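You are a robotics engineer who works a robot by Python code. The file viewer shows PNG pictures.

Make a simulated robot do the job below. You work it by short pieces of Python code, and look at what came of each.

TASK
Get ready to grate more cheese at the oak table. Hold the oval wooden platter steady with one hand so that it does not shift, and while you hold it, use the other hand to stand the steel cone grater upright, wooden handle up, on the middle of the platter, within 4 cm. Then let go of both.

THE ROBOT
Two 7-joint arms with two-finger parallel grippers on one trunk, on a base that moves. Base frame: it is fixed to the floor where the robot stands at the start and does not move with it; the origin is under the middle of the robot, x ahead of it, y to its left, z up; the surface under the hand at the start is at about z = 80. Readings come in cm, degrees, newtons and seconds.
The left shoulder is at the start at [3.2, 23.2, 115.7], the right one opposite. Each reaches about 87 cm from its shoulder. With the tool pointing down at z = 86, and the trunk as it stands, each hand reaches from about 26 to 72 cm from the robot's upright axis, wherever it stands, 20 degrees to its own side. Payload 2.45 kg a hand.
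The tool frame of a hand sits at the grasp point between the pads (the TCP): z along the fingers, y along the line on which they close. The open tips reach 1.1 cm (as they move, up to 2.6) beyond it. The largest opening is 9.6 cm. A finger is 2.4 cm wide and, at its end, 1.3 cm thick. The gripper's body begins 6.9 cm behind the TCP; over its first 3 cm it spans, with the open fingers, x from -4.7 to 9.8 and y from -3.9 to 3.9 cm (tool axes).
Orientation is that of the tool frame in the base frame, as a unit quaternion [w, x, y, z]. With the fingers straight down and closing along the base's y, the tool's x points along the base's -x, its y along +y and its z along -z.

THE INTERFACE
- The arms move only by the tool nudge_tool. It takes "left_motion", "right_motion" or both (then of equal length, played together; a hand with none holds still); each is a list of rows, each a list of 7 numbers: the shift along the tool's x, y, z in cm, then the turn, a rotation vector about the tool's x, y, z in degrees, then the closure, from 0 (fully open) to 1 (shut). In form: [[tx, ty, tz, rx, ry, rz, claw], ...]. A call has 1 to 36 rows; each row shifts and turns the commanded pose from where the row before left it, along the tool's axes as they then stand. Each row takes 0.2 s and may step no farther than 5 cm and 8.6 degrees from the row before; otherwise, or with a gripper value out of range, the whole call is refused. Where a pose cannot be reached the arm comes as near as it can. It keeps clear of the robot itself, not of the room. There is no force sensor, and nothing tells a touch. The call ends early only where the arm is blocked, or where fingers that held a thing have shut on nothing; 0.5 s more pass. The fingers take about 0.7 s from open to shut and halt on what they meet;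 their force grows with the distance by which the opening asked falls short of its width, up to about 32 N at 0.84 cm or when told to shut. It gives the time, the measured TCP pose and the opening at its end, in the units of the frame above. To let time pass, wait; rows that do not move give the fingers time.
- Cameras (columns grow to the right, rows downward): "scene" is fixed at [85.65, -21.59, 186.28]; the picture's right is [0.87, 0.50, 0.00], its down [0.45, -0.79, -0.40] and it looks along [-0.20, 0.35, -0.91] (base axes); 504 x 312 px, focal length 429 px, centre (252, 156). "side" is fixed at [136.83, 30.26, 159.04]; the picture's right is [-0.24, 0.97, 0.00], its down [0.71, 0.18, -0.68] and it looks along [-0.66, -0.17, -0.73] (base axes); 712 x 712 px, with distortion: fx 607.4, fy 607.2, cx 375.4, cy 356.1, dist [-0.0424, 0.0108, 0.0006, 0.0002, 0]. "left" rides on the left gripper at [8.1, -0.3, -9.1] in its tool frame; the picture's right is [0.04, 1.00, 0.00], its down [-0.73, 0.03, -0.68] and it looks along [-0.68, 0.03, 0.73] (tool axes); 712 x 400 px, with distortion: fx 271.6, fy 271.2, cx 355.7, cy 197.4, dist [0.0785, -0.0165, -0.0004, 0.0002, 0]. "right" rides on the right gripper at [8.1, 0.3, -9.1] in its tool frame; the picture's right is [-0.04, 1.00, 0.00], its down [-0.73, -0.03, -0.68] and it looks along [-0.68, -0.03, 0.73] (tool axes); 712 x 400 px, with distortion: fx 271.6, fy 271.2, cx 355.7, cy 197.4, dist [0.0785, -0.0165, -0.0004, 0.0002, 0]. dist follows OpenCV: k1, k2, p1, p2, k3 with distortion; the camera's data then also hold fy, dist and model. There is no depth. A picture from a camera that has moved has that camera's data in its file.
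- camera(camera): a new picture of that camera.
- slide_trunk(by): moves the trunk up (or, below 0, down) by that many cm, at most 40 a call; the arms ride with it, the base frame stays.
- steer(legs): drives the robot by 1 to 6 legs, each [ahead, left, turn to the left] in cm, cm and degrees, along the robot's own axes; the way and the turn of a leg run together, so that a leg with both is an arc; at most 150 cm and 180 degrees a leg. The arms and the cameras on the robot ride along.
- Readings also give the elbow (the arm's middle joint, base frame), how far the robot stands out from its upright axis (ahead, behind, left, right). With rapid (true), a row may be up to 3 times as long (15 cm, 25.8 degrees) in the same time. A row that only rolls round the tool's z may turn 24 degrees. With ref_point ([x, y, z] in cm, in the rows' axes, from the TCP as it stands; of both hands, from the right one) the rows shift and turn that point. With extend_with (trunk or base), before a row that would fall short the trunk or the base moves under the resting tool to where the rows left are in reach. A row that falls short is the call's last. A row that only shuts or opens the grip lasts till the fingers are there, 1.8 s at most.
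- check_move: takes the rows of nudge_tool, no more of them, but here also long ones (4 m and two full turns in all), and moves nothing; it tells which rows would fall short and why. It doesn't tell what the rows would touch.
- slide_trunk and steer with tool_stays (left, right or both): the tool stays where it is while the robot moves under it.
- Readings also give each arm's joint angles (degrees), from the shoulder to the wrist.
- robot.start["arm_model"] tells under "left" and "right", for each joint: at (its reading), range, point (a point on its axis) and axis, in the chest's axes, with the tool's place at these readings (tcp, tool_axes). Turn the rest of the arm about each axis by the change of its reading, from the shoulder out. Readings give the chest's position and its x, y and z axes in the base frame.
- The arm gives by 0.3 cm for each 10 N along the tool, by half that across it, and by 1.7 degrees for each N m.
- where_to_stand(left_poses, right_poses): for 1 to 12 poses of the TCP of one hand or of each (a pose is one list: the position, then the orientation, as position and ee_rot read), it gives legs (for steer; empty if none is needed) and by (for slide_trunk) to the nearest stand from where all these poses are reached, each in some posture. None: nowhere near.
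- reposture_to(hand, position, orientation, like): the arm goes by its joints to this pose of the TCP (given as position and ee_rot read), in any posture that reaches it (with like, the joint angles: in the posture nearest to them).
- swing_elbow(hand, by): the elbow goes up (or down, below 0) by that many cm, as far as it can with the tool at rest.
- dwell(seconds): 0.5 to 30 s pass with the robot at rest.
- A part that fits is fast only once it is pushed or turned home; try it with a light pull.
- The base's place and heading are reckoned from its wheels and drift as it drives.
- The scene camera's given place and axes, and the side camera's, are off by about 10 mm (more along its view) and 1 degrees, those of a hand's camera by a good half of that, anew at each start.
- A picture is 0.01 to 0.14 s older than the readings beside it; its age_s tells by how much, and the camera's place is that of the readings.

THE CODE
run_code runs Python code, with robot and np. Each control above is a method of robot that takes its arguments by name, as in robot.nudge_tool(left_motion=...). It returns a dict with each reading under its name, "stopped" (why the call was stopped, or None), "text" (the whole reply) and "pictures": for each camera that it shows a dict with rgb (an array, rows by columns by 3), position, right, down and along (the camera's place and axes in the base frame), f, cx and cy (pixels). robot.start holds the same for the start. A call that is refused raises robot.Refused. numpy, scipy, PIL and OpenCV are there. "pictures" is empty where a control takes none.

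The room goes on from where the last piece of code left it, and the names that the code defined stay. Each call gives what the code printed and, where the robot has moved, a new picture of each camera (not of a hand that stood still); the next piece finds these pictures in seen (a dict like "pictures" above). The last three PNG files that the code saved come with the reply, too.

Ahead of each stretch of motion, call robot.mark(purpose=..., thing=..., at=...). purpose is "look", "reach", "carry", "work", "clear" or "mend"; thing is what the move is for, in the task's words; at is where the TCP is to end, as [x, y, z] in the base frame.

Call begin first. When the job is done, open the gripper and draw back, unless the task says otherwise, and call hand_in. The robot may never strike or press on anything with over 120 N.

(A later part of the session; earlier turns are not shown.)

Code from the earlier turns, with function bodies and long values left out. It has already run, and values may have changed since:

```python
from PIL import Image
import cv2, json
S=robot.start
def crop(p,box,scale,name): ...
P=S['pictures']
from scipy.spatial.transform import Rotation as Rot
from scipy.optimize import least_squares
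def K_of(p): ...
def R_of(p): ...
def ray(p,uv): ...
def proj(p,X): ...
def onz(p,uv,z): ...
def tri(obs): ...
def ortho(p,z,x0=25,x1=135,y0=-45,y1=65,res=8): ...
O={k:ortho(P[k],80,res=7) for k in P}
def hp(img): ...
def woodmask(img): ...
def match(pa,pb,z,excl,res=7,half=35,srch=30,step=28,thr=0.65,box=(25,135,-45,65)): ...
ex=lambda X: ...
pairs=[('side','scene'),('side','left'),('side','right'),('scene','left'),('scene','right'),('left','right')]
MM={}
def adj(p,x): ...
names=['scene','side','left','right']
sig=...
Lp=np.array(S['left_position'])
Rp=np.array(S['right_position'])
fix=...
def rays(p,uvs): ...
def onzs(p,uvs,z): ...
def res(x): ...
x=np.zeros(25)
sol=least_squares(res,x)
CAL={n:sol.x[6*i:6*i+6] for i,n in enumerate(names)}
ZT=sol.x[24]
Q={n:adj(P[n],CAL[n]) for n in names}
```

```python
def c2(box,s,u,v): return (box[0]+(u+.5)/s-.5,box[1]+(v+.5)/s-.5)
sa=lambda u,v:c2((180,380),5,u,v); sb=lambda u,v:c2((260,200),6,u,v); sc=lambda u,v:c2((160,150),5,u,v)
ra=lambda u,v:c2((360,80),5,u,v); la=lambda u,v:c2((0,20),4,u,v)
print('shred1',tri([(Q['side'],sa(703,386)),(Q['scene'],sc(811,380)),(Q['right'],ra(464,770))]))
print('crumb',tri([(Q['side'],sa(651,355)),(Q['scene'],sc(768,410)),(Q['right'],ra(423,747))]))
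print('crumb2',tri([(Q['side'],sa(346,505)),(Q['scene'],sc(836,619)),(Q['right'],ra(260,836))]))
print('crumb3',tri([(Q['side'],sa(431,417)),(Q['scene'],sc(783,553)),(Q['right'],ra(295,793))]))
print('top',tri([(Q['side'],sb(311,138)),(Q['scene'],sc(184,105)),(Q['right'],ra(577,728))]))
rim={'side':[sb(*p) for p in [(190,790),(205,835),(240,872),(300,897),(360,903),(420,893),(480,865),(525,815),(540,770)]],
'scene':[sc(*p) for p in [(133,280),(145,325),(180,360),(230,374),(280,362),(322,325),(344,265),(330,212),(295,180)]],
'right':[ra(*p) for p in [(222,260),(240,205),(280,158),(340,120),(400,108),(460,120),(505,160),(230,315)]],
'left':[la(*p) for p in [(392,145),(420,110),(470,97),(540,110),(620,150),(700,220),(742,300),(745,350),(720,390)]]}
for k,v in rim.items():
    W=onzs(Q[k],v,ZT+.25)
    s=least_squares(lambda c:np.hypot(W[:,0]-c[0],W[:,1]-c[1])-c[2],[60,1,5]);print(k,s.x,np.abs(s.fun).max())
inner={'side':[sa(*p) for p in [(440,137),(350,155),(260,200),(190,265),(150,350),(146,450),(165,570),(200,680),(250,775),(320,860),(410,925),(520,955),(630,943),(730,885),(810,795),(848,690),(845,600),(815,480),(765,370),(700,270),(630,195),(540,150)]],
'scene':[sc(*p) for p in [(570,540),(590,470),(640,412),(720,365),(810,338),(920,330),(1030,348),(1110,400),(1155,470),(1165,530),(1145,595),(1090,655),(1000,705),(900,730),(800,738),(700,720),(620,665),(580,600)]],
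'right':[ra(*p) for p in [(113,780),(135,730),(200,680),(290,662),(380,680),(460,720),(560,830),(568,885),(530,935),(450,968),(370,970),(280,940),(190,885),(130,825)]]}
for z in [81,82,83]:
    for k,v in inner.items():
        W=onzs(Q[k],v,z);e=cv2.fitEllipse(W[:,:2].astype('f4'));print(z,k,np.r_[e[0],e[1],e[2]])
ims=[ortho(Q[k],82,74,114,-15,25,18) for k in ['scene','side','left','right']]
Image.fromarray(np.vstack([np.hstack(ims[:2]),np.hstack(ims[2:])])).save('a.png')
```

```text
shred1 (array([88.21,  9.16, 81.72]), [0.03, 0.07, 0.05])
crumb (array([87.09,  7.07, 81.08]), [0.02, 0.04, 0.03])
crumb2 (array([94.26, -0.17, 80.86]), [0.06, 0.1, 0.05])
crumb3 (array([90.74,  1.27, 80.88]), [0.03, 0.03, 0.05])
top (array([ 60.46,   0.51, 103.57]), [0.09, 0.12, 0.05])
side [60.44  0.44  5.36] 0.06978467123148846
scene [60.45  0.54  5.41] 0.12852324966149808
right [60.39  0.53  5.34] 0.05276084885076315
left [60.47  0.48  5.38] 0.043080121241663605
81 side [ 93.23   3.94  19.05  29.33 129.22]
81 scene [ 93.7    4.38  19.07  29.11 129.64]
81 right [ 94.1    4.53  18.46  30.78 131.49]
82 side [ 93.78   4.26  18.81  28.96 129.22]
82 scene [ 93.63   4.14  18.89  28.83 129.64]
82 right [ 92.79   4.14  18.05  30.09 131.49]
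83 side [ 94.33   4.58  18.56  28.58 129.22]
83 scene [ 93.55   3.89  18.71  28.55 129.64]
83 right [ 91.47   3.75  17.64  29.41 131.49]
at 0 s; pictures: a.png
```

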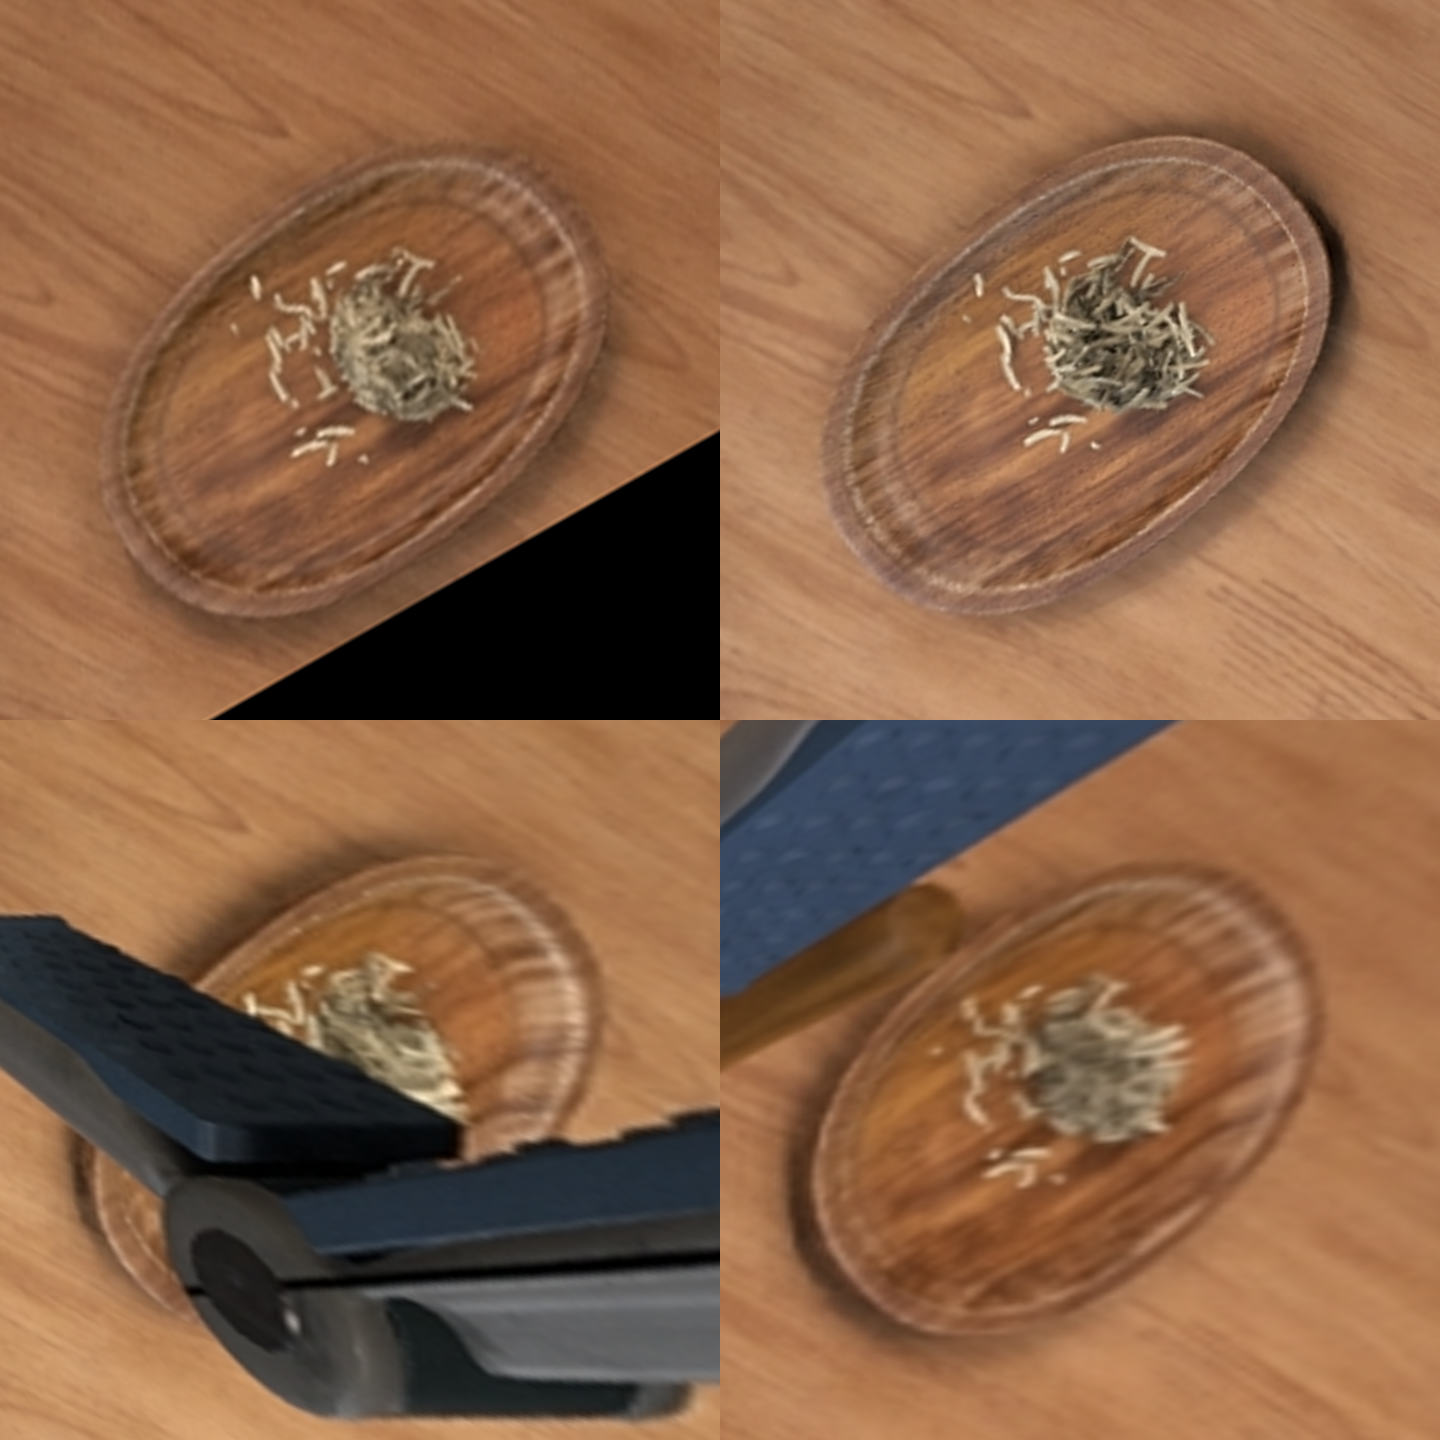

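```python
cL=tri([(Q['scene'],(361,77)),(Q['side'],(626,474)),(Q['right'],(681,195))]);cN=tri([(Q['scene'],(82,226)),(Q['side'],(265,240))]);print(cL,cN)
cL=cL[0];cN=cN[0];es=(cL-cN)[:2];Lw=np.linalg.norm(es);es/=Lw;en=np.array([es[1],-es[0]]);print(Lw,es,np.degrees(np.arctan2(en[1],en[0])))
T=lambda X:np.array([(X[:2]-cN[:2])@en,(X[:2]-cN[:2])@es])
f=onz(Q['left'],(386,65),0);print('foot',f,T(f));f=onz(Q['right'],(491,76),0);print('foot',f,T(f))
for z in [30,40,50,60]: print(z,T(onz(Q['left'],(404,145),z)))
print('wheel',onz(Q['scene'],(170,172),10),onz(Q['side'],(452,332),8),'box',onz(Q['scene'],(128,152),35))
G=np.array([60.44,.5,ZT]);C=np.array([93.65,4.17,80.7]);ax=np.array([np.cos(np.radians(39.4)),np.sin(np.radians(39.4)),0])
print(T(G),T(C),T(C+15.6*ax))
# handle outline
def axdist(p,uv):
    o,v=ray(p,uv);t=((G-o)[:2]@v[:2])/(v[:2]@v[:2]);X=o+t*v;return round(np.linalg.norm((X-G)[:2]),2),round(X[2],2)
for uv in [(262,165),(359,160),(273,280),(368,275),(279,410),(386,400),(311,110)]: print(uv,axdist(Q['side'],sb(*uv)))
AM=S['arm_model']
def fk(h,q):
    m=AM[h];R=np.eye(3);t=np.zeros(3);pts=[]
    for i in range(7):
        a=np.array(m['axis'][i]);a/=np.linalg.norm(a);p=np.array(m['point'][i]);pts.append(R@p+t)
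        Ri=Rot.from_rotvec(a*np.radians(q[i]-m['at'][i])).as_matrix()
        t=R@(p-Ri@p)+t;R=R@Ri
    return R@np.array(m['tcp'])+t,R@np.array(m['tool_axes']).T,np.array(pts)
CP=np.array(S['chest position']);CA=np.array(S['chest axes']).T
def ik(h,p,R,q0,dz=0,w=0.01):
    pc=CA.T@(p-CP-[0,0,dz]);Rc=CA.T@R;rg=np.array(AM[h]['range'])
    def r(q):
        a,b,_=fk(h,q);return np.r_[a-pc,Rot.from_matrix(b@Rc.T).as_rotvec()*30,w*(q-q0)]
    s=least_squares(r,np.clip(q0,rg[:,0]+.1,rg[:,1]-.1),bounds=(rg[:,0],rg[:,1]))
    return s.x,np.linalg.norm(s.fun[:6]),CA@fk(h,s.x)[2][3]+CP
R0=np.diag([-1.,1,-1])
def Rz(a): return Rot.from_euler('z',a,degrees=True).as_matrix()
def Ry(a): return Rot.from_euler('y',a,degrees=True).as_matrix()
def Rx(a): return Rot.from_euler('x',a,degrees=True).as_matrix()
for s_,d_,hd in [(47,26,-30),(47,26,-20)]:
    B=np.r_[cN[:2]+es*s_-en*d_,0];toR=lambda X:Rz(-hd)@(X-B)
    print('base',B,hd,'G',toR(G),'C',toR(C+2.5*ax),'grip',toR(C+14.4*ax))
    for tilt in [20,30,45]:
      for yaw in [30,60]:
        R=Rz(yaw)@Ry(-tilt)@R0
        q,e,el=ik('right',toR(G+[0,0,21]),R,np.array(AM['right']['at']));q2,e2,el2=ik('right',toR(C+2.5*ax+[0,0,21]),R,q)
        print(tilt,yaw,q.round(),round(e,1),el.round(),q2.round(),round(e2,1),el2.round())
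    for fw in [0,15]:
      for out in [0,20]:
        R=Rz(39.4-90-hd)@Rx(-out)@Ry(-fw)@R0
        q,e,el=ik('left',toR(C+14.4*ax+[0,0,2.8]),R,np.array(AM['left']['at']));print('L',fw,out,R[:,2],q.round(),round(e,1),el.round())
```

```text
(array([79.01, 54.74, 79.82]), [0.05, 0.06, 0.1]) (array([ 36.33, -19.73,  79.65]), [0.05, 0.05])
85.83334608414145 [0.5  0.87] -29.817741889698247
foot [80.26 44.59  0.  ] [ 6.14 77.65]
foot [80.11 44.91  0.  ] [ 5.84 77.85]
30 [19.2  93.06]
40 [15.   87.95]
50 [10.79 82.85]
60 [ 6.59 77.74]
wheel [22.07 19.08 10.  ] [-18.41  19.73   8.  ] box [12.71 12.2  35.  ]
[10.86 29.54] [37.85 49.24] [43.38 63.82]
(262, 165) (np.float64(1.29), np.float64(102.93))
(359, 160) (np.float64(1.26), np.float64(102.87))
(273, 280) (np.float64(1.3), np.float64(99.2))
(368, 275) (np.float64(1.26), np.float64(99.13))
(279, 410) (np.float64(1.5), np.float64(94.75))
(386, 400) (np.float64(1.49), np.float64(94.81))
(311, 110) (np.float64(0.12), np.float64(104.51))
base [37.14 33.98  0.  ] -30 G [ 36.91 -17.34  79.94] C [64.72  4.78 80.7 ] grip [68.91 15.92 80.7 ]
20 30 [  87.   59.  -73.  141.  -98.   88. -129.] 0.0 [ 23. -51. 114.] [  93.    3.  -79.   58. -104.   81. -156.] 0.1 [ 38. -22. 116.]
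20 60 [  84.   62.  -70.  136.  -89.   82. -166.] 0.0 [ 22. -52. 114.] [ 100.   10.  -92.   71.  -90.   69. -172.] 5.6 [ 37. -27. 119.]
30 30 [  86.   64.  -74.  144. -106.   79. -129.] 1.1 [ 21. -53. 114.] [  91.   10.  -80.   70. -110.   73. -149.] 0.0 [ 38. -26. 115.]
30 60 [  82.   69.  -71.  139.  -91.   69. -170.] 0.0 [ 18. -54. 114.] [ 100.   15.  -94.   76.  -90.   58. -172.] 4.4 [ 37. -29. 119.]
45 30 [  84.   71.  -78.  144. -117.   63. -132.] 4.5 [ 17. -55. 114.] [  89.   17.  -83.   84. -124.   60. -137.] 0.0 [ 37. -30. 113.]
45 60 [ 103.   79. -101.  143.  -96.   43. -172.] 0.8 [ 13. -56. 117.] [ 100.   21. -100.   82.  -90.   38. -172.] 3.0 [ 36. -33. 119.]
L 0 0 [ 0.  0. -1.] [  85.   11.  -95.   38.  -91.   77. -172.] 2.4 [ 37.  27. 110.]
L 0 20 [-0.12 -0.32 -0.94] [  78.   19.  -77.   45.  -90.   80. -172.] 5.8 [ 36.  32. 108.]
L 15 0 [ 0.24 -0.09 -0.97] [  78.   19.  -80.   51. -108.   70. -169.] 0.0 [ 35.  32. 107.]
L 15 20 [ 0.13 -0.4  -0.91] [  76.   24.  -77.   53.  -90.   66. -172.] 2.7 [ 34.  35. 107.]
base [37.14 33.98  0.  ] -20 G [ 33.34 -23.49  79.94] C [64.57 -6.53 80.7 ] grip [70.62  3.71 80.7 ]
20 30 [  89.   74.  -74.  144.  -92.   83. -140.] 1.3 [ 15. -56. 116.] [  94.   21.  -81.   72. -100.   80. -159.] 0.0 [ 36. -33. 116.]
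20 60 [  47.   65.  -26.  142.  -88.   97. -172.] 0.8 [ 16. -54. 106.] [ 101.   26.  -94.   84.  -91.   68. -172.] 7.0 [ 35. -35. 120.]
30 30 [  90.   80.  -77.  144.  -96.   72. -145.] 3.5 [ 12. -57. 116.] [  93.   26.  -83.   82. -104.   69. -153.] 0.0 [ 35. -36. 116.]
30 60 [  38.   65.  -17.  144.  -90.   90. -172.] 2.6 [ 14. -54. 105.] [ 102.   30.  -97.   88.  -91.   56. -172.] 6.2 [ 34. -38. 120.]
45 30 [  92.   91.  -87.  144. -101.   50. -155.] 6.1 [  6. -58. 116.] [  93.   34.  -89.   94. -116.   53. -141.] 0.0 [ 33. -40. 116.]
45 60 [ 147.   80. -147.  144.  -94.   40. -172.] 5.6 [ 10. -57. 120.] [ 106.   35. -108.   93.  -90.   33. -172.] 5.2 [ 32. -41. 121.]
L 0 0 [ 0.  0. -1.] [  85.   -1.  -98.   33.  -91.   74. -172.] 5.5 [ 37.  19. 111.]
L 0 20 [-0.17 -0.29 -0.94] [  80.    7.  -81.   40.  -90.   77. -172.] 8.6 [ 37.  24. 108.]
L 15 0 [ 0.22 -0.13 -0.97] [  85.    3.  -98.   39.  -92.   62. -172.] 1.8 [ 37.  22. 110.]
L 15 20 [ 0.05 -0.42 -0.91] [  78.   11.  -81.   46.  -90.   64. -172.] 5.3 [ 36.  27. 107.]
at 0 s; pictures: none, as the robot has not moved
```

```python
print('wheel outer',onz(Q['side'],(464,322),10),onz(Q['side'],(459,347),3),onz(Q['scene'],(170,163),12),onz(Q['scene'],(183,171),12))
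print('cabinet',onz(Q['side'],(530,260),0),onz(Q['side'],(711,345),0))
def rimpt(t,a=14.3,b=9.5):
    # point on the grip line and its outward normal angle
    p=C+Rz(39.4)@np.array([a*np.cos(np.radians(t)),b*np.sin(np.radians(t)),0])
    return p,39.4+np.degrees(np.arctan2(np.sin(np.radians(t))/b,np.cos(np.radians(t))/a))
for s_,d_,hd in [(43,26,-30),(43,26,-36),(43,23,-33)]:
    B=np.r_[cN[:2]+es*s_-en*d_,0];toR=lambda X:Rz(-hd)@(X-B)
    print('base',B,hd,'G',toR(G),'C',toR(C+2.5*ax),'grip',toR(C+14.4*ax))
    for tilt,y1,y2 in [(25,25,25),(30,35,30),(30,35,15)]:
        q,e,el=ik('right',toR(G+[0,0,21]),Rz(y1)@Ry(-tilt)@R0,np.array(AM['right']['at']));q2,e2,el2=ik('right',toR(C+2.5*ax+[0,0,26]),Rz(y2)@Ry(-tilt)@R0,q)
        print(tilt,y1,y2,q.round(),round(e,1),el.round(),q2.round(),round(e2,1),el2.round())
    for t in [0,-8]:
      for fw,out in [(15,0),(25,0),(25,10)]:
        p,na=rimpt(t)
        R=Rz(na-90-hd)@Rx(-out)@Ry(-fw)@R0
        q,e,el=ik('left',toR(p+[0,0,2.8]),R,np.array(AM['left']['at']));print('L',t,fw,out,R[:,2],q.round(),round(e,1),el.round())
```

```text
wheel outer [-22.37  23.23  10.  ] [-16.59  23.     3.  ] [20.46 22.1  12.  ] [27.41 21.77 12.  ]
cabinet [-77.27  44.7    0.  ] [-42.83 113.39   0.  ]
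base [35.15 30.51  0.  ] -30 G [ 36.9  -13.34  79.94] C [64.71  8.78 80.7 ] grip [68.89 19.92 80.7 ]
25 25 25 [  87.   51.  -74.  143. -106.   90. -115.] 0.0 [ 27. -48. 114.] [  97.   -2.  -77.   55. -107.   81. -149.] 0.1 [ 37. -19. 119.]
30 35 30 [  85.   56.  -73.  144. -108.   81. -128.] 0.4 [ 25. -50. 113.] [  96.    2.  -77.   62. -109.   77. -150.] 0.1 [ 38. -22. 118.]
30 35 15 [  85.   56.  -73.  144. -108.   81. -128.] 0.4 [ 25. -50. 113.] [  97.   -1.  -79.   61. -114.   80. -133.] 0.1 [ 37. -20. 118.]
L 0 15 0 [ 0.24 -0.09 -0.97] [  77.   24.  -79.   53. -107.   70. -172.] 0.0 [ 35.  34. 107.]
L 0 25 0 [ 0.4  -0.15 -0.91] [  74.   30.  -78.   65. -112.   60. -165.] 0.0 [ 33.  38. 106.]
L 0 25 10 [ 0.34 -0.3  -0.89] [  75.   31.  -79.   60.  -97.   57. -172.] 0.1 [ 33.  38. 107.]
L -8 15 0 [ 0.22 -0.14 -0.97] [  89.   25. -105.   60.  -91.   57. -172.] 3.7 [ 35.  35. 112.]
L -8 25 0 [ 0.36 -0.23 -0.91] [  89.   29. -107.   65.  -91.   45. -172.] 2.3 [ 34.  37. 112.]
L -8 25 10 [ 0.27 -0.36 -0.89] [  83.   32.  -96.   66.  -90.   49. -172.] 4.7 [ 33.  39. 110.]
base [35.15 30.51  0.  ] -36 G [38.09 -9.41 79.94] C [63.43 15.5  80.7 ] grip [66.43 27.01 80.7 ]
25 25 25 [  88.   43.  -76.  139. -108.   91. -111.] 0.0 [ 30. -44. 114.] [  98.  -14.  -77.   43. -108.   80. -149.] 0.1 [ 36. -12. 119.]
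30 35 30 [  86.   47.  -75.  141. -111.   84. -122.] 0.0 [ 29. -47. 113.] [  96.   -9.  -77.   52. -111.   76. -149.] 0.1 [ 37. -15. 118.]
30 35 15 [  86.   47.  -75.  141. -111.   84. -122.] 0.0 [ 29. -47. 113.] [  98.  -12.  -79.   50. -115.   80. -133.] 0.1 [ 36. -13. 119.]
L 0 15 0 [ 0.25 -0.07 -0.97] [  75.   34.  -78.   63. -107.   70. -166.] 0.0 [ 32.  40. 107.]
L 0 25 0 [ 0.41 -0.11 -0.91] [  72.   40.  -77.   73. -113.   61. -161.] 0.0 [ 30.  43. 106.]
L 0 25 10 [ 0.37 -0.26 -0.89] [  69.   41.  -71.   69. -103.   59. -168.] 0.0 [ 29.  43. 105.]
L -8 15 0 [ 0.23 -0.12 -0.97] [  88.   34. -104.   65.  -91.   57. -172.] 2.4 [ 33.  40. 112.]
L -8 25 0 [ 0.38 -0.19 -0.91] [  88.   39. -105.   70.  -92.   46. -172.] 1.2 [ 32.  42. 112.]
L -8 25 10 [ 0.31 -0.33 -0.89] [  82.   41.  -94.   70.  -91.   50. -172.] 3.6 [ 30.  43. 110.]
base [37.76 29.01  0.  ] -33 G [ 34.55 -11.56  79.94] C [61.16 11.99 80.7 ] grip [64.76 23.33 80.7 ]
25 25 25 [  88.   46.  -74.  144. -105.   92. -110.] 1.0 [ 29. -46. 114.] [  97.   -3.  -78.   61. -108.   83. -141.] 0.1 [ 37. -18. 119.]
30 35 30 [  86.   51.  -73.  144. -107.   84. -123.] 2.1 [ 27. -48. 113.] [  96.    0.  -78.   68. -110.   78. -143.] 0.0 [ 37. -21. 118.]
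30 35 15 [  86.   51.  -73.  144. -107.   84. -123.] 2.1 [ 27. -48. 113.] [  97.   -3.  -80.   66. -115.   83. -127.] 0.0 [ 37. -19. 119.]
L 0 15 0 [ 0.25 -0.08 -0.97] [  75.   34.  -78.   69. -109.   71. -163.] 0.0 [ 32.  40. 107.]
L 0 25 0 [ 0.4  -0.13 -0.91] [  71.   40.  -77.   79. -115.   62. -157.] 0.0 [ 30.  43. 106.]
L 0 25 10 [ 0.36 -0.28 -0.89] [  69.   40.  -72.   75. -105.   60. -165.] 0.0 [ 29.  43. 105.]
L -8 15 0 [ 0.23 -0.13 -0.97] [  88.   33. -103.   68.  -92.   59. -172.] 1.4 [ 33.  39. 112.]
L -8 25 0 [ 0.37 -0.21 -0.91] [  84.   38.  -97.   73.  -97.   50. -172.] 0.3 [ 31.  42. 110.]
L -8 25 10 [ 0.29 -0.35 -0.89] [  82.   40.  -94.   74.  -91.   50. -172.] 2.6 [ 31.  43. 110.]
at 0 s; pictures: none, as the robot has not moved
```

```python
hd=-31;B=np.r_[cN[:2]+es*44-en*25.5,0];th=np.radians(hd)
V=np.array([[np.sin(th),-(1-np.cos(th))],[1-np.cos(th),np.sin(th)]])/th
leg=np.linalg.solve(V,B[:2]);print(B,leg)
robot.mark(purpose='reach',thing='oval wooden platter',at=[float(v) for v in B+Rz(hd)@Lp])
r=robot.steer(legs=[[float(leg[0]),float(leg[1]),hd]]);print(r['text'])
```

```text
[36.08 31.12  0.  ] [26.78 40.12]
clock: 2.7
left_position: [95.99, 30.69, 111.25]
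left_ee_rot: [-0.003, 0.27, 0.963, -0.001]
left_width: 9.62
left_joint angles: [97.5, 48.5, -67.6, 90.3, -87.0, 115.6, -137.0]
left_elbow: [84.23, 57.06, 118.7]
right_position: [66.6, -2.12, 116.75]
right_ee_rot: [-0.002, 0.269, 0.963, -0.001]
right_width: 9.58
right_joint angles: [105.8, 33.6, -68.0, 101.9, -72.3, 115.2, -105.6]
right_elbow: [42.83, -19.66, 123.38]
trunk travel left (down, up): [-32.4, 24.2]
robot x, y, heading: [36.19, 31.26, -31.4]
stands out: [57.0, 29.6, 55.6, 46.6]
chest position: [38.07, 31.07, 115.57]
chest axes: [[0.8525, -0.5189, -0.0632], [0.5195, 0.8544, -0.0066], [0.0574, -0.0272, 0.998]]
at 3 s; pictures: scene, right, left, side
```

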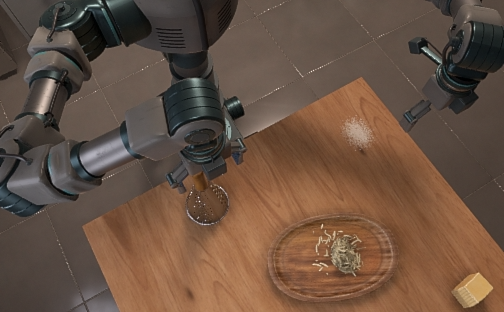

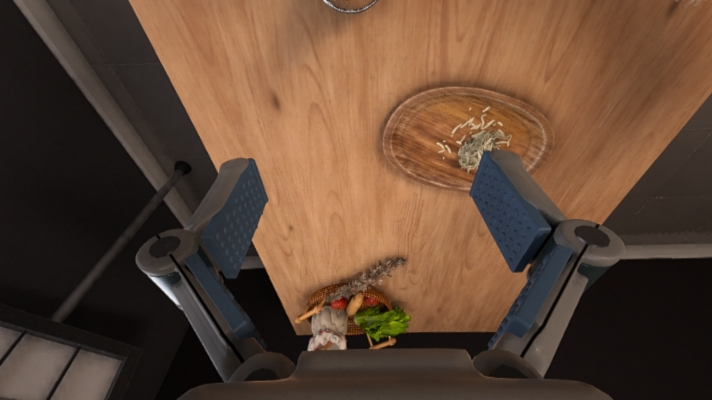

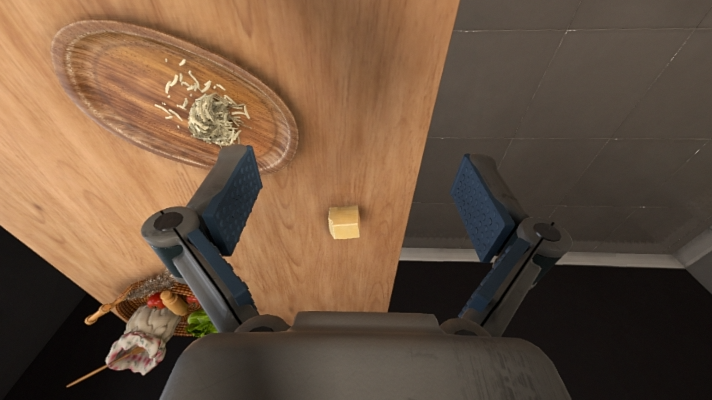

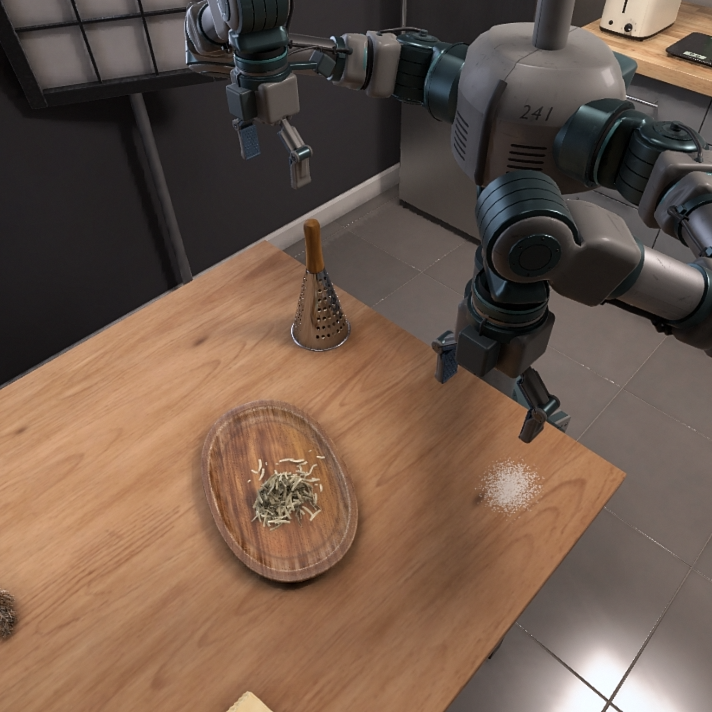

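```python
r1=r;P1=dict(seen)
Q1={n:adj(P1[n],CAL[n]) for n in names}
views={('%s0'%n):(n,P[n],True) for n in names}
views.update({'left1':('left',P1['left'],False),'right1':('right',P1['right'],False)})
M2={(a+'0',b+'0'):m for (a,b),m in MM.items()}
for a in names:
    for b in ['left','right']:
        m=match(Q[a],Q1[b],ZT,ex,srch=20,step=24);M2[a+'0',b+'1']=m
        d=np.array([k[3]-k[2] for k in m]);print(a,b,len(m),np.median(d,0) if len(m) else '',d.std(0) if len(m) else '')
M2['left1','right1']=match(Q1['left'],Q1['right'],ZT,ex,srch=20,step=24);print(len(M2['left1','right1']))
B1=np.r_[r1['robot x, y, heading'][:2],0]
def drift(p,d):
    q=dict(p);R=Rz(d[2]);q['position']=R@(np.array(p['position'])-B1)+B1+[d[0],d[1],0]
    for k in ['right','down','along']: q[k]=R@np.array(p[k])
    return q
def pose(r,h):
    q=r[h+'_ee_rot'];return np.array(r[h+'_position'],float),Rot.from_quat([q[1],q[2],q[3],q[0]]).as_matrix()
def cams(x):
    out={};j=28
    for k,(n,p,old) in views.items():
        i=names.index(n);q=adj(p,x[6*i:6*i+6])
        if n in('left','right'): q=adj(q,x[j:j+6]);j+=6
        out[k]=drift(q,x[25:28]) if old else q
    return out
fix1=[];pts=[]
def res2(x):
    Qq=cams(x);z=x[24];r=[]
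    for (a,b),ms in M2.items():
        if not ms: continue
        d=(onzs(Qq[a],[m[0] for m in ms],z)-onzs(Qq[b],[m[1] for m in ms],z))[:,:2].ravel()/0.1
        r+=list(np.sign(d)*np.sqrt(2*np.log1p(d*d/2)))
    for i,n in enumerate(names): r+=list(x[6*i:6*i+6]/sig[n])
    r+=list(x[25:28]/[1.5,1.5,1.5]);r+=list((x[28:].reshape(-1,6)/[.07,.07,.07,.12,.12,.12]).ravel())
    for n,uv,X in fix:
        i=names.index(n);r+=list((proj(adj(P[n],x[6*i:6*i+6]),X)[0]-uv)/2)
    for n,uv,X in fix1: r+=list((proj(Qq[n+'0'],X)[0]-uv)/2)
    return np.array(r)
x=np.r_[sol.x,np.zeros(3+24)]
sol2=least_squares(res2,x);x2=sol2.x;print(x2[:24].reshape(4,6),x2[24:28],x2[28:].reshape(-1,6),sol2.cost,len(sol2.fun))
print(np.sqrt(np.diag(np.linalg.inv(sol2.jac.T@sol2.jac)))[:28])
W=cams(x2)
def finger_pts(p,R,w,reach):
    return [p+R@np.array([sx*1.2,sy*(w/2+t),reach]) for sy in(-1,1) for sx in(-1,1) for t in (0,)]
def overlay(p,rgb,Xs,box,s,name):
    im=np.array(Image.fromarray(rgb).crop(box).resize(((box[2]-box[0])*s,(box[3]-box[1])*s),Image.BICUBIC))
    for u,v in proj(p,Xs): cv2.circle(im,(int((u-box[0]+.5)*s),int((v-box[1]+.5)*s)),3,(0,255,0),-1)
    Image.fromarray(im).save(name)
F=finger_pts(*pose(r1,'left'),9.6,1.1)+finger_pts(*pose(r1,'right'),9.6,1.1)
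overlay(W['side0'],P1['side']['rgb'],F,(220,100,580,460),4,'a.png')
overlay(W['left1'],P1['left']['rgb'],F[:4],(30,0,570,290),3,'b.png')
overlay(W['right1'],P1['right']['rgb'],F[4:],(180,0,580,290),3,'c.png')
```

```text
scene left 14 [ 0.12 -0.    0.  ] [0.14 0.05 0.  ]
scene right 20 [-0.06 -0.19  0.  ] [0.16 0.22 0.  ]
side left 21 [-0.21  0.38  0.  ] [0.25 0.21 0.  ]
side right 86 [-0.47  0.04  0.  ] [0.24 0.19 0.  ]
left left 23 [-0.    0.02  0.  ] [0.5 0.3 0. ]
left right 40 [-0.59 -0.06  0.  ] [0.32 0.13 0.  ]
right left 22 [-0.26  0.42  0.  ] [0.17 0.2  0.  ]
right right 88 [-0.54  0.03  0.  ] [0.22 0.17 0.  ]
27
[[ 0.16  0.2   1.63 -0.93  0.18  0.15]
 [-0.75 -0.85  0.9   0.25  0.37  0.32]
 [-0.16  0.28 -0.88 -0.28  0.26  0.05]
 [-0.39 -0.17 -0.05  0.41  0.33  0.16]] [80.01  0.36  0.52 -0.57] [[ 0.03 -0.    0.    0.08  0.05  0.01]
 [-0.05 -0.03  0.02  0.09  0.01  0.04]
 [-0.03  0.01 -0.02 -0.1  -0.03 -0.01]
 [ 0.03  0.02 -0.02 -0.05  0.02 -0.02]] 152.06895172492068 1119
[0.33 0.29 0.38 0.15 0.16 0.18 0.34 0.22 0.44 0.04 0.14 0.14 0.17 0.21
 0.15 0.1  0.15 0.16 0.17 0.21 0.16 0.09 0.15 0.16 0.24 0.19 0.17 0.11]
at 3 s; pictures: a.png, b.png, c.png
```

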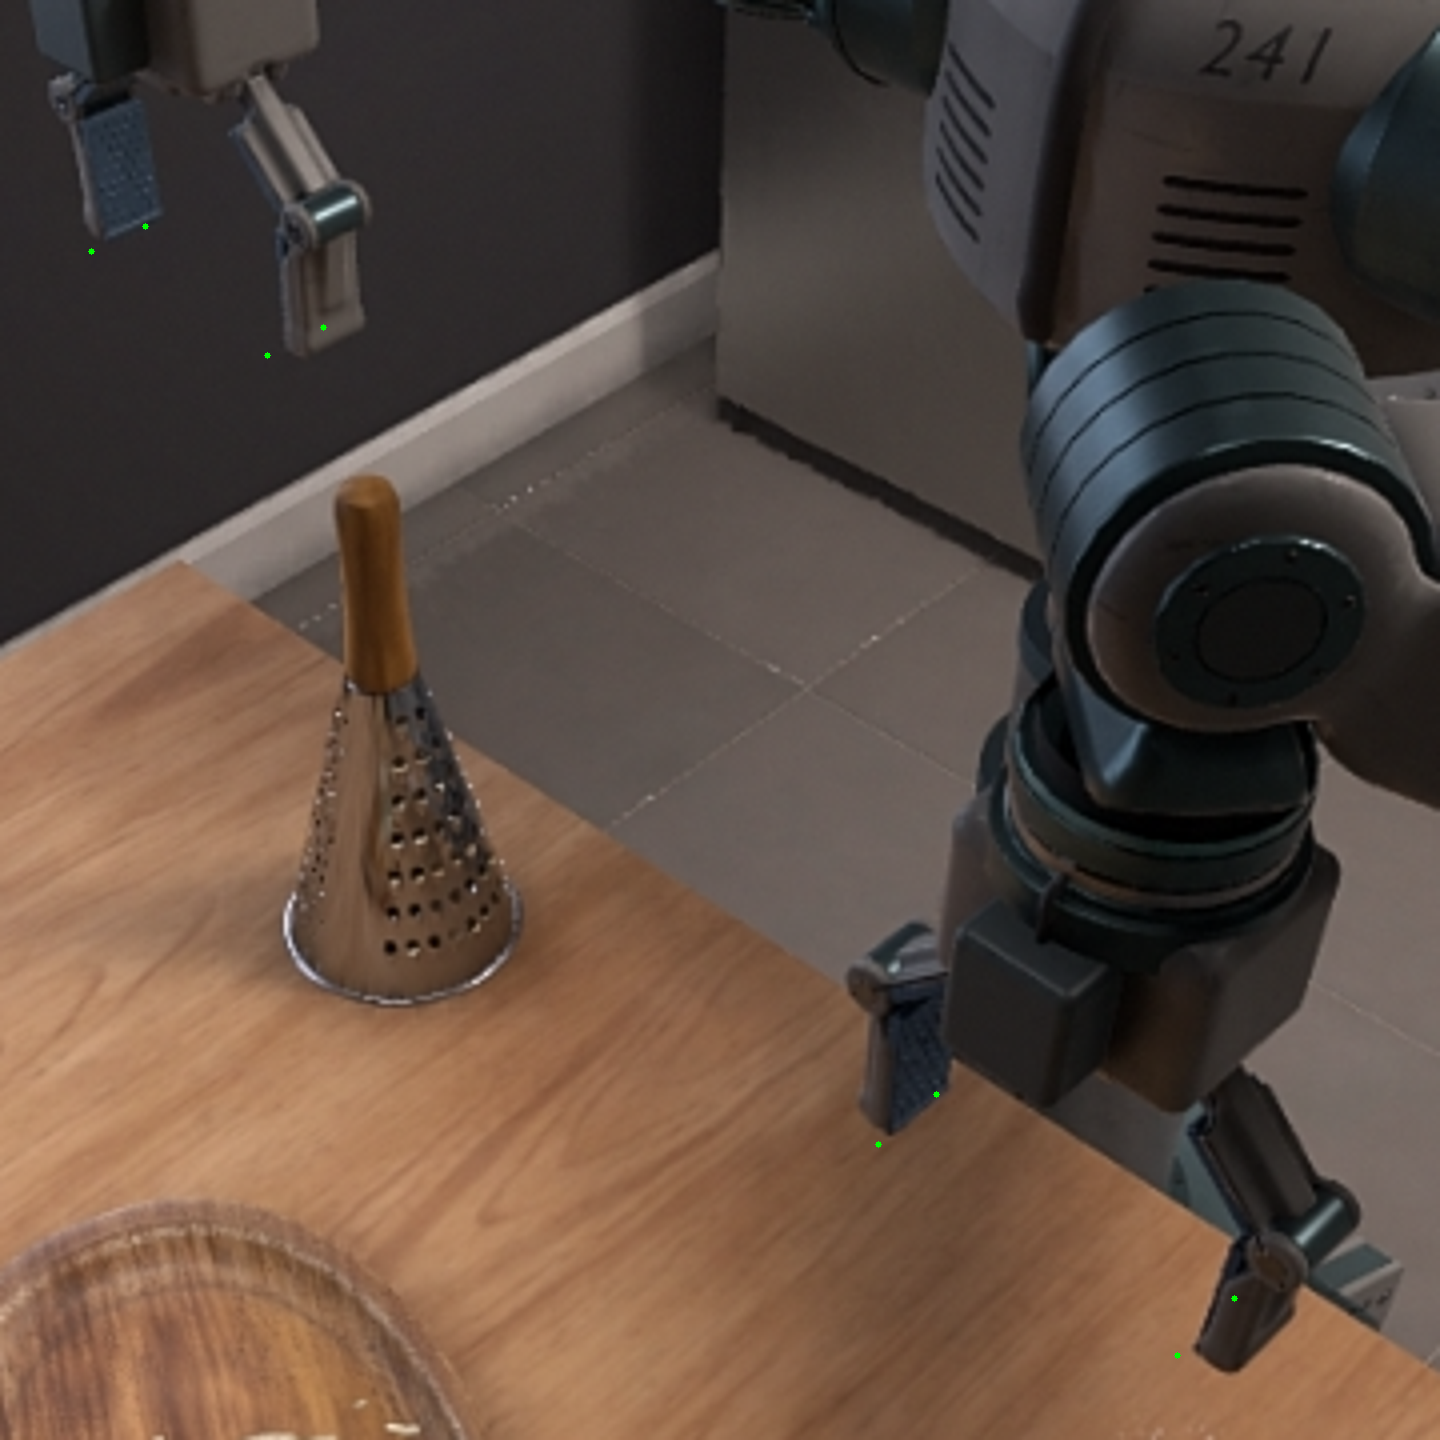

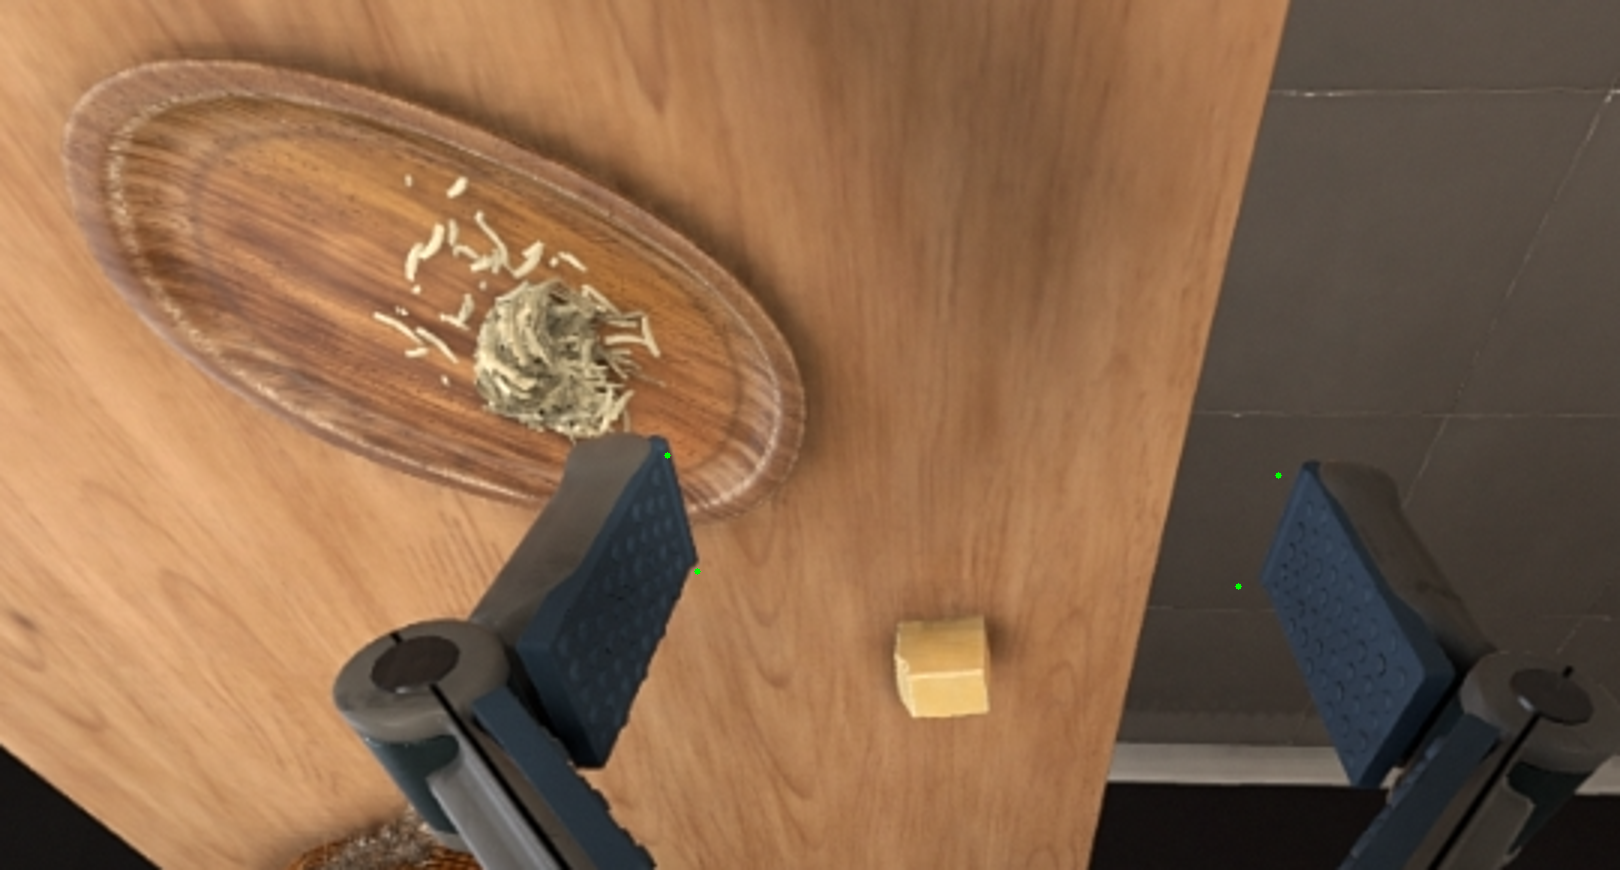

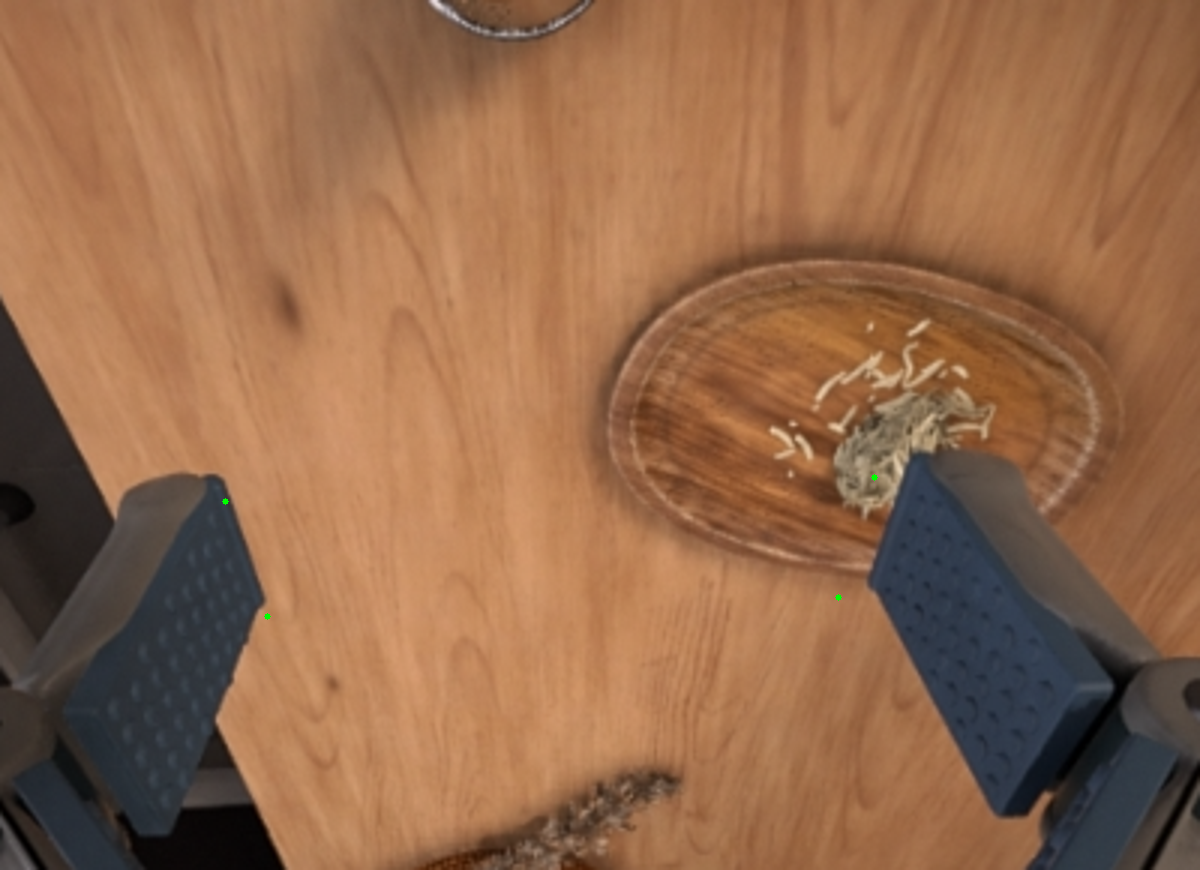

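```python
lb=lambda u,v:c2((30,0),3,u,v);rb=lambda u,v:c2((180,0),3,u,v);sd=lambda u,v:c2((220,100),4,u,v)
# (view, hand, reading, sx, sy, uv)
tips=[('left1','left',1,-1,lb(666,438)),('left1','left',-1,-1,lb(697,561)),('left1','left',1,1,lb(1303,462)),('left1','left',-1,1,lb(1260,580)),
('right1','right',1,-1,rb(221,476)),('right1','right',-1,-1,rb(265,601)),('right1','right',1,1,rb(912,453)),('right1','right',-1,1,rb(867,583)),
('side0','right',-1,-1,sd(105,239)),('side0','right',1,-1,sd(162,215)),('side0','left',-1,-1,sd(891,1136)),('side0','left',-1,1,sd(1194,1350)),('side0','right',-1,1,sd(284,346))]
def res3(x):
    r=list(res2(x[:-3]));Qq=cams(x[:-3]);e=x[-3:]
    for v,h,sx,sy,uv in tips:
        p,R=pose(r1,h);r+=list((proj(Qq[v],p+R@np.array([sx*(1.2+e[0]),sy*(4.8+e[1]),1.1+e[2]]))[0]-uv)/0.8)
    return np.r_[r,e/[.08,.1,.06]]
sol3=least_squares(res3,np.r_[x2,0,0,0]);x3=sol3.x[:-3];print(x3[:24].reshape(4,6),x3[24:28],x3[28:].reshape(-1,6),sol3.x[-3:],sol3.cost,sol3.fun[-29:])
print(np.sqrt(np.diag(np.linalg.inv(sol3.jac.T@sol3.jac)))[:28])
W=cams(x3);ZT=x3[24];CAL={n:x3[6*i:6*i+6] for i,n in enumerate(names)}
print('top',tri([(W['side0'],sb(311,138)),(W['scene0'],sc(184,105)),(W['right0'],ra(577,728))]))
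for k,v in rim.items():
    w=onzs(W[k+'0'],v,ZT+.25)
    s=least_squares(lambda c:np.hypot(w[:,0]-c[0],w[:,1]-c[1])-c[2],[60,1,5]);print(k,s.x)
print('crumb2',tri([(W['side0'],sa(346,505)),(W['scene0'],sc(836,619)),(W['left1'],lb(445,381)),(W['right1'],rb(790,474))]))
inn={'side0':inner['side'],'scene0':inner['scene'],
'left1':[lb(*p) for p in [(113,160),(135,118),(190,96),(270,96),(370,118),(470,153),(570,202),(660,258),(730,318),(775,380),(778,440),(750,485),(520,495),(400,450),(280,392),(190,332),(135,255),(116,205)]],
'right1':[rb(*p) for p in [(632,420),(648,362),(700,315),(770,286),(850,279),(940,292),(1020,322),(1075,368),(1097,420),(1085,470),(1050,505),(850,562),(780,553),(700,522),(648,478)]]}
for z in [81.6,82.0,82.4]:
    for k,v in inn.items():
        w=onzs(W[k],v,z);e=cv2.fitEllipse(w[:,:2].astype('f4'));print(z,k,np.r_[e[0],e[1],e[2]])
ims=[ortho(W[k],82,84,110,-8,18,28) for k in ['scene0','side0','left1','right1']]
Image.fromarray(np.vstack([np.hstack(ims[:2]),np.hstack(ims[2:])])).save('a.png')
ims=[ortho(W[k],80.8,84,110,-8,18,28) for k in ['scene0','side0','left1','right1']]
Image.fromarray(np.vstack([np.hstack(ims[:2]),np.hstack(ims[2:])])).save('b.png')
```

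```text
[[ 0.46  0.28  1.71 -1.02  0.14 -0.03]
 [-0.7  -0.54  0.82  0.26  0.26  0.17]
 [-0.37  0.44 -0.6  -0.27  0.41 -0.1 ]
 [-0.6   0.08  0.39  0.39  0.5   0.02]] [79.91  0.3   0.13 -0.52] [[ 0.04 -0.03 -0.01  0.07  0.05  0.02]
 [-0.01 -0.06 -0.01  0.09 -0.01  0.04]
 [-0.05  0.05  0.   -0.09 -0.01 -0.03]
 [-0.01  0.06  0.02 -0.06  0.06 -0.04]] [ 0.02  0.07 -0.05] 162.526043666698 [-0.13  0.36  0.14  0.26  0.56  0.07 -0.48 -0.27 -0.02  0.16  0.05  0.08
 -0.48 -0.3  -0.   -0.12 -0.15  1.16 -0.63  0.76 -0.29 -0.48  0.07 -0.2
 -0.09  0.57  0.26  0.7  -0.87]
[0.3  0.28 0.14 0.14 0.15 0.1  0.19 0.09 0.13 0.04 0.08 0.08 0.06 0.07
 0.08 0.09 0.1  0.1  0.06 0.07 0.09 0.09 0.1  0.1  0.08 0.09 0.08 0.1 ]
top (array([ 60.81,   0.33, 103.48]), [0.09, 0.09, 0.03])
side [60.8   0.26  5.35]
scene [60.82  0.36  5.39]
right [60.75  0.35  5.33]
left [60.82  0.23  5.38]
crumb2 (array([94.51, -0.56, 80.79]), [0.07, 0.08, 0.02, 0.02])
81.6 side0 [ 93.88   3.78  18.85  29.02 128.92]
81.6 scene0 [ 93.95   3.87  18.91  28.87 129.32]
81.6 left1 [ 94.01   3.66  18.37  29.3  127.27]
81.6 right1 [ 93.83   3.8   18.71  29.24 130.67]
82.0 side0 [ 94.1    3.91  18.75  28.87 128.92]
82.0 scene0 [ 93.92   3.78  18.84  28.76 129.32]
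82.0 left1 [ 93.95   3.97  18.18  29.   127.27]
82.0 right1 [ 93.52   3.78  18.54  28.98 130.67]
82.4 side0 [ 94.32   4.04  18.65  28.72 128.92]
82.4 scene0 [ 93.89   3.68  18.76  28.65 129.32]
82.4 left1 [ 93.9    4.28  17.99  28.7  127.27]
82.4 right1 [ 93.21   3.76  18.37  28.71 130.67]
at 3 s; pictures: a.png, b.png
```

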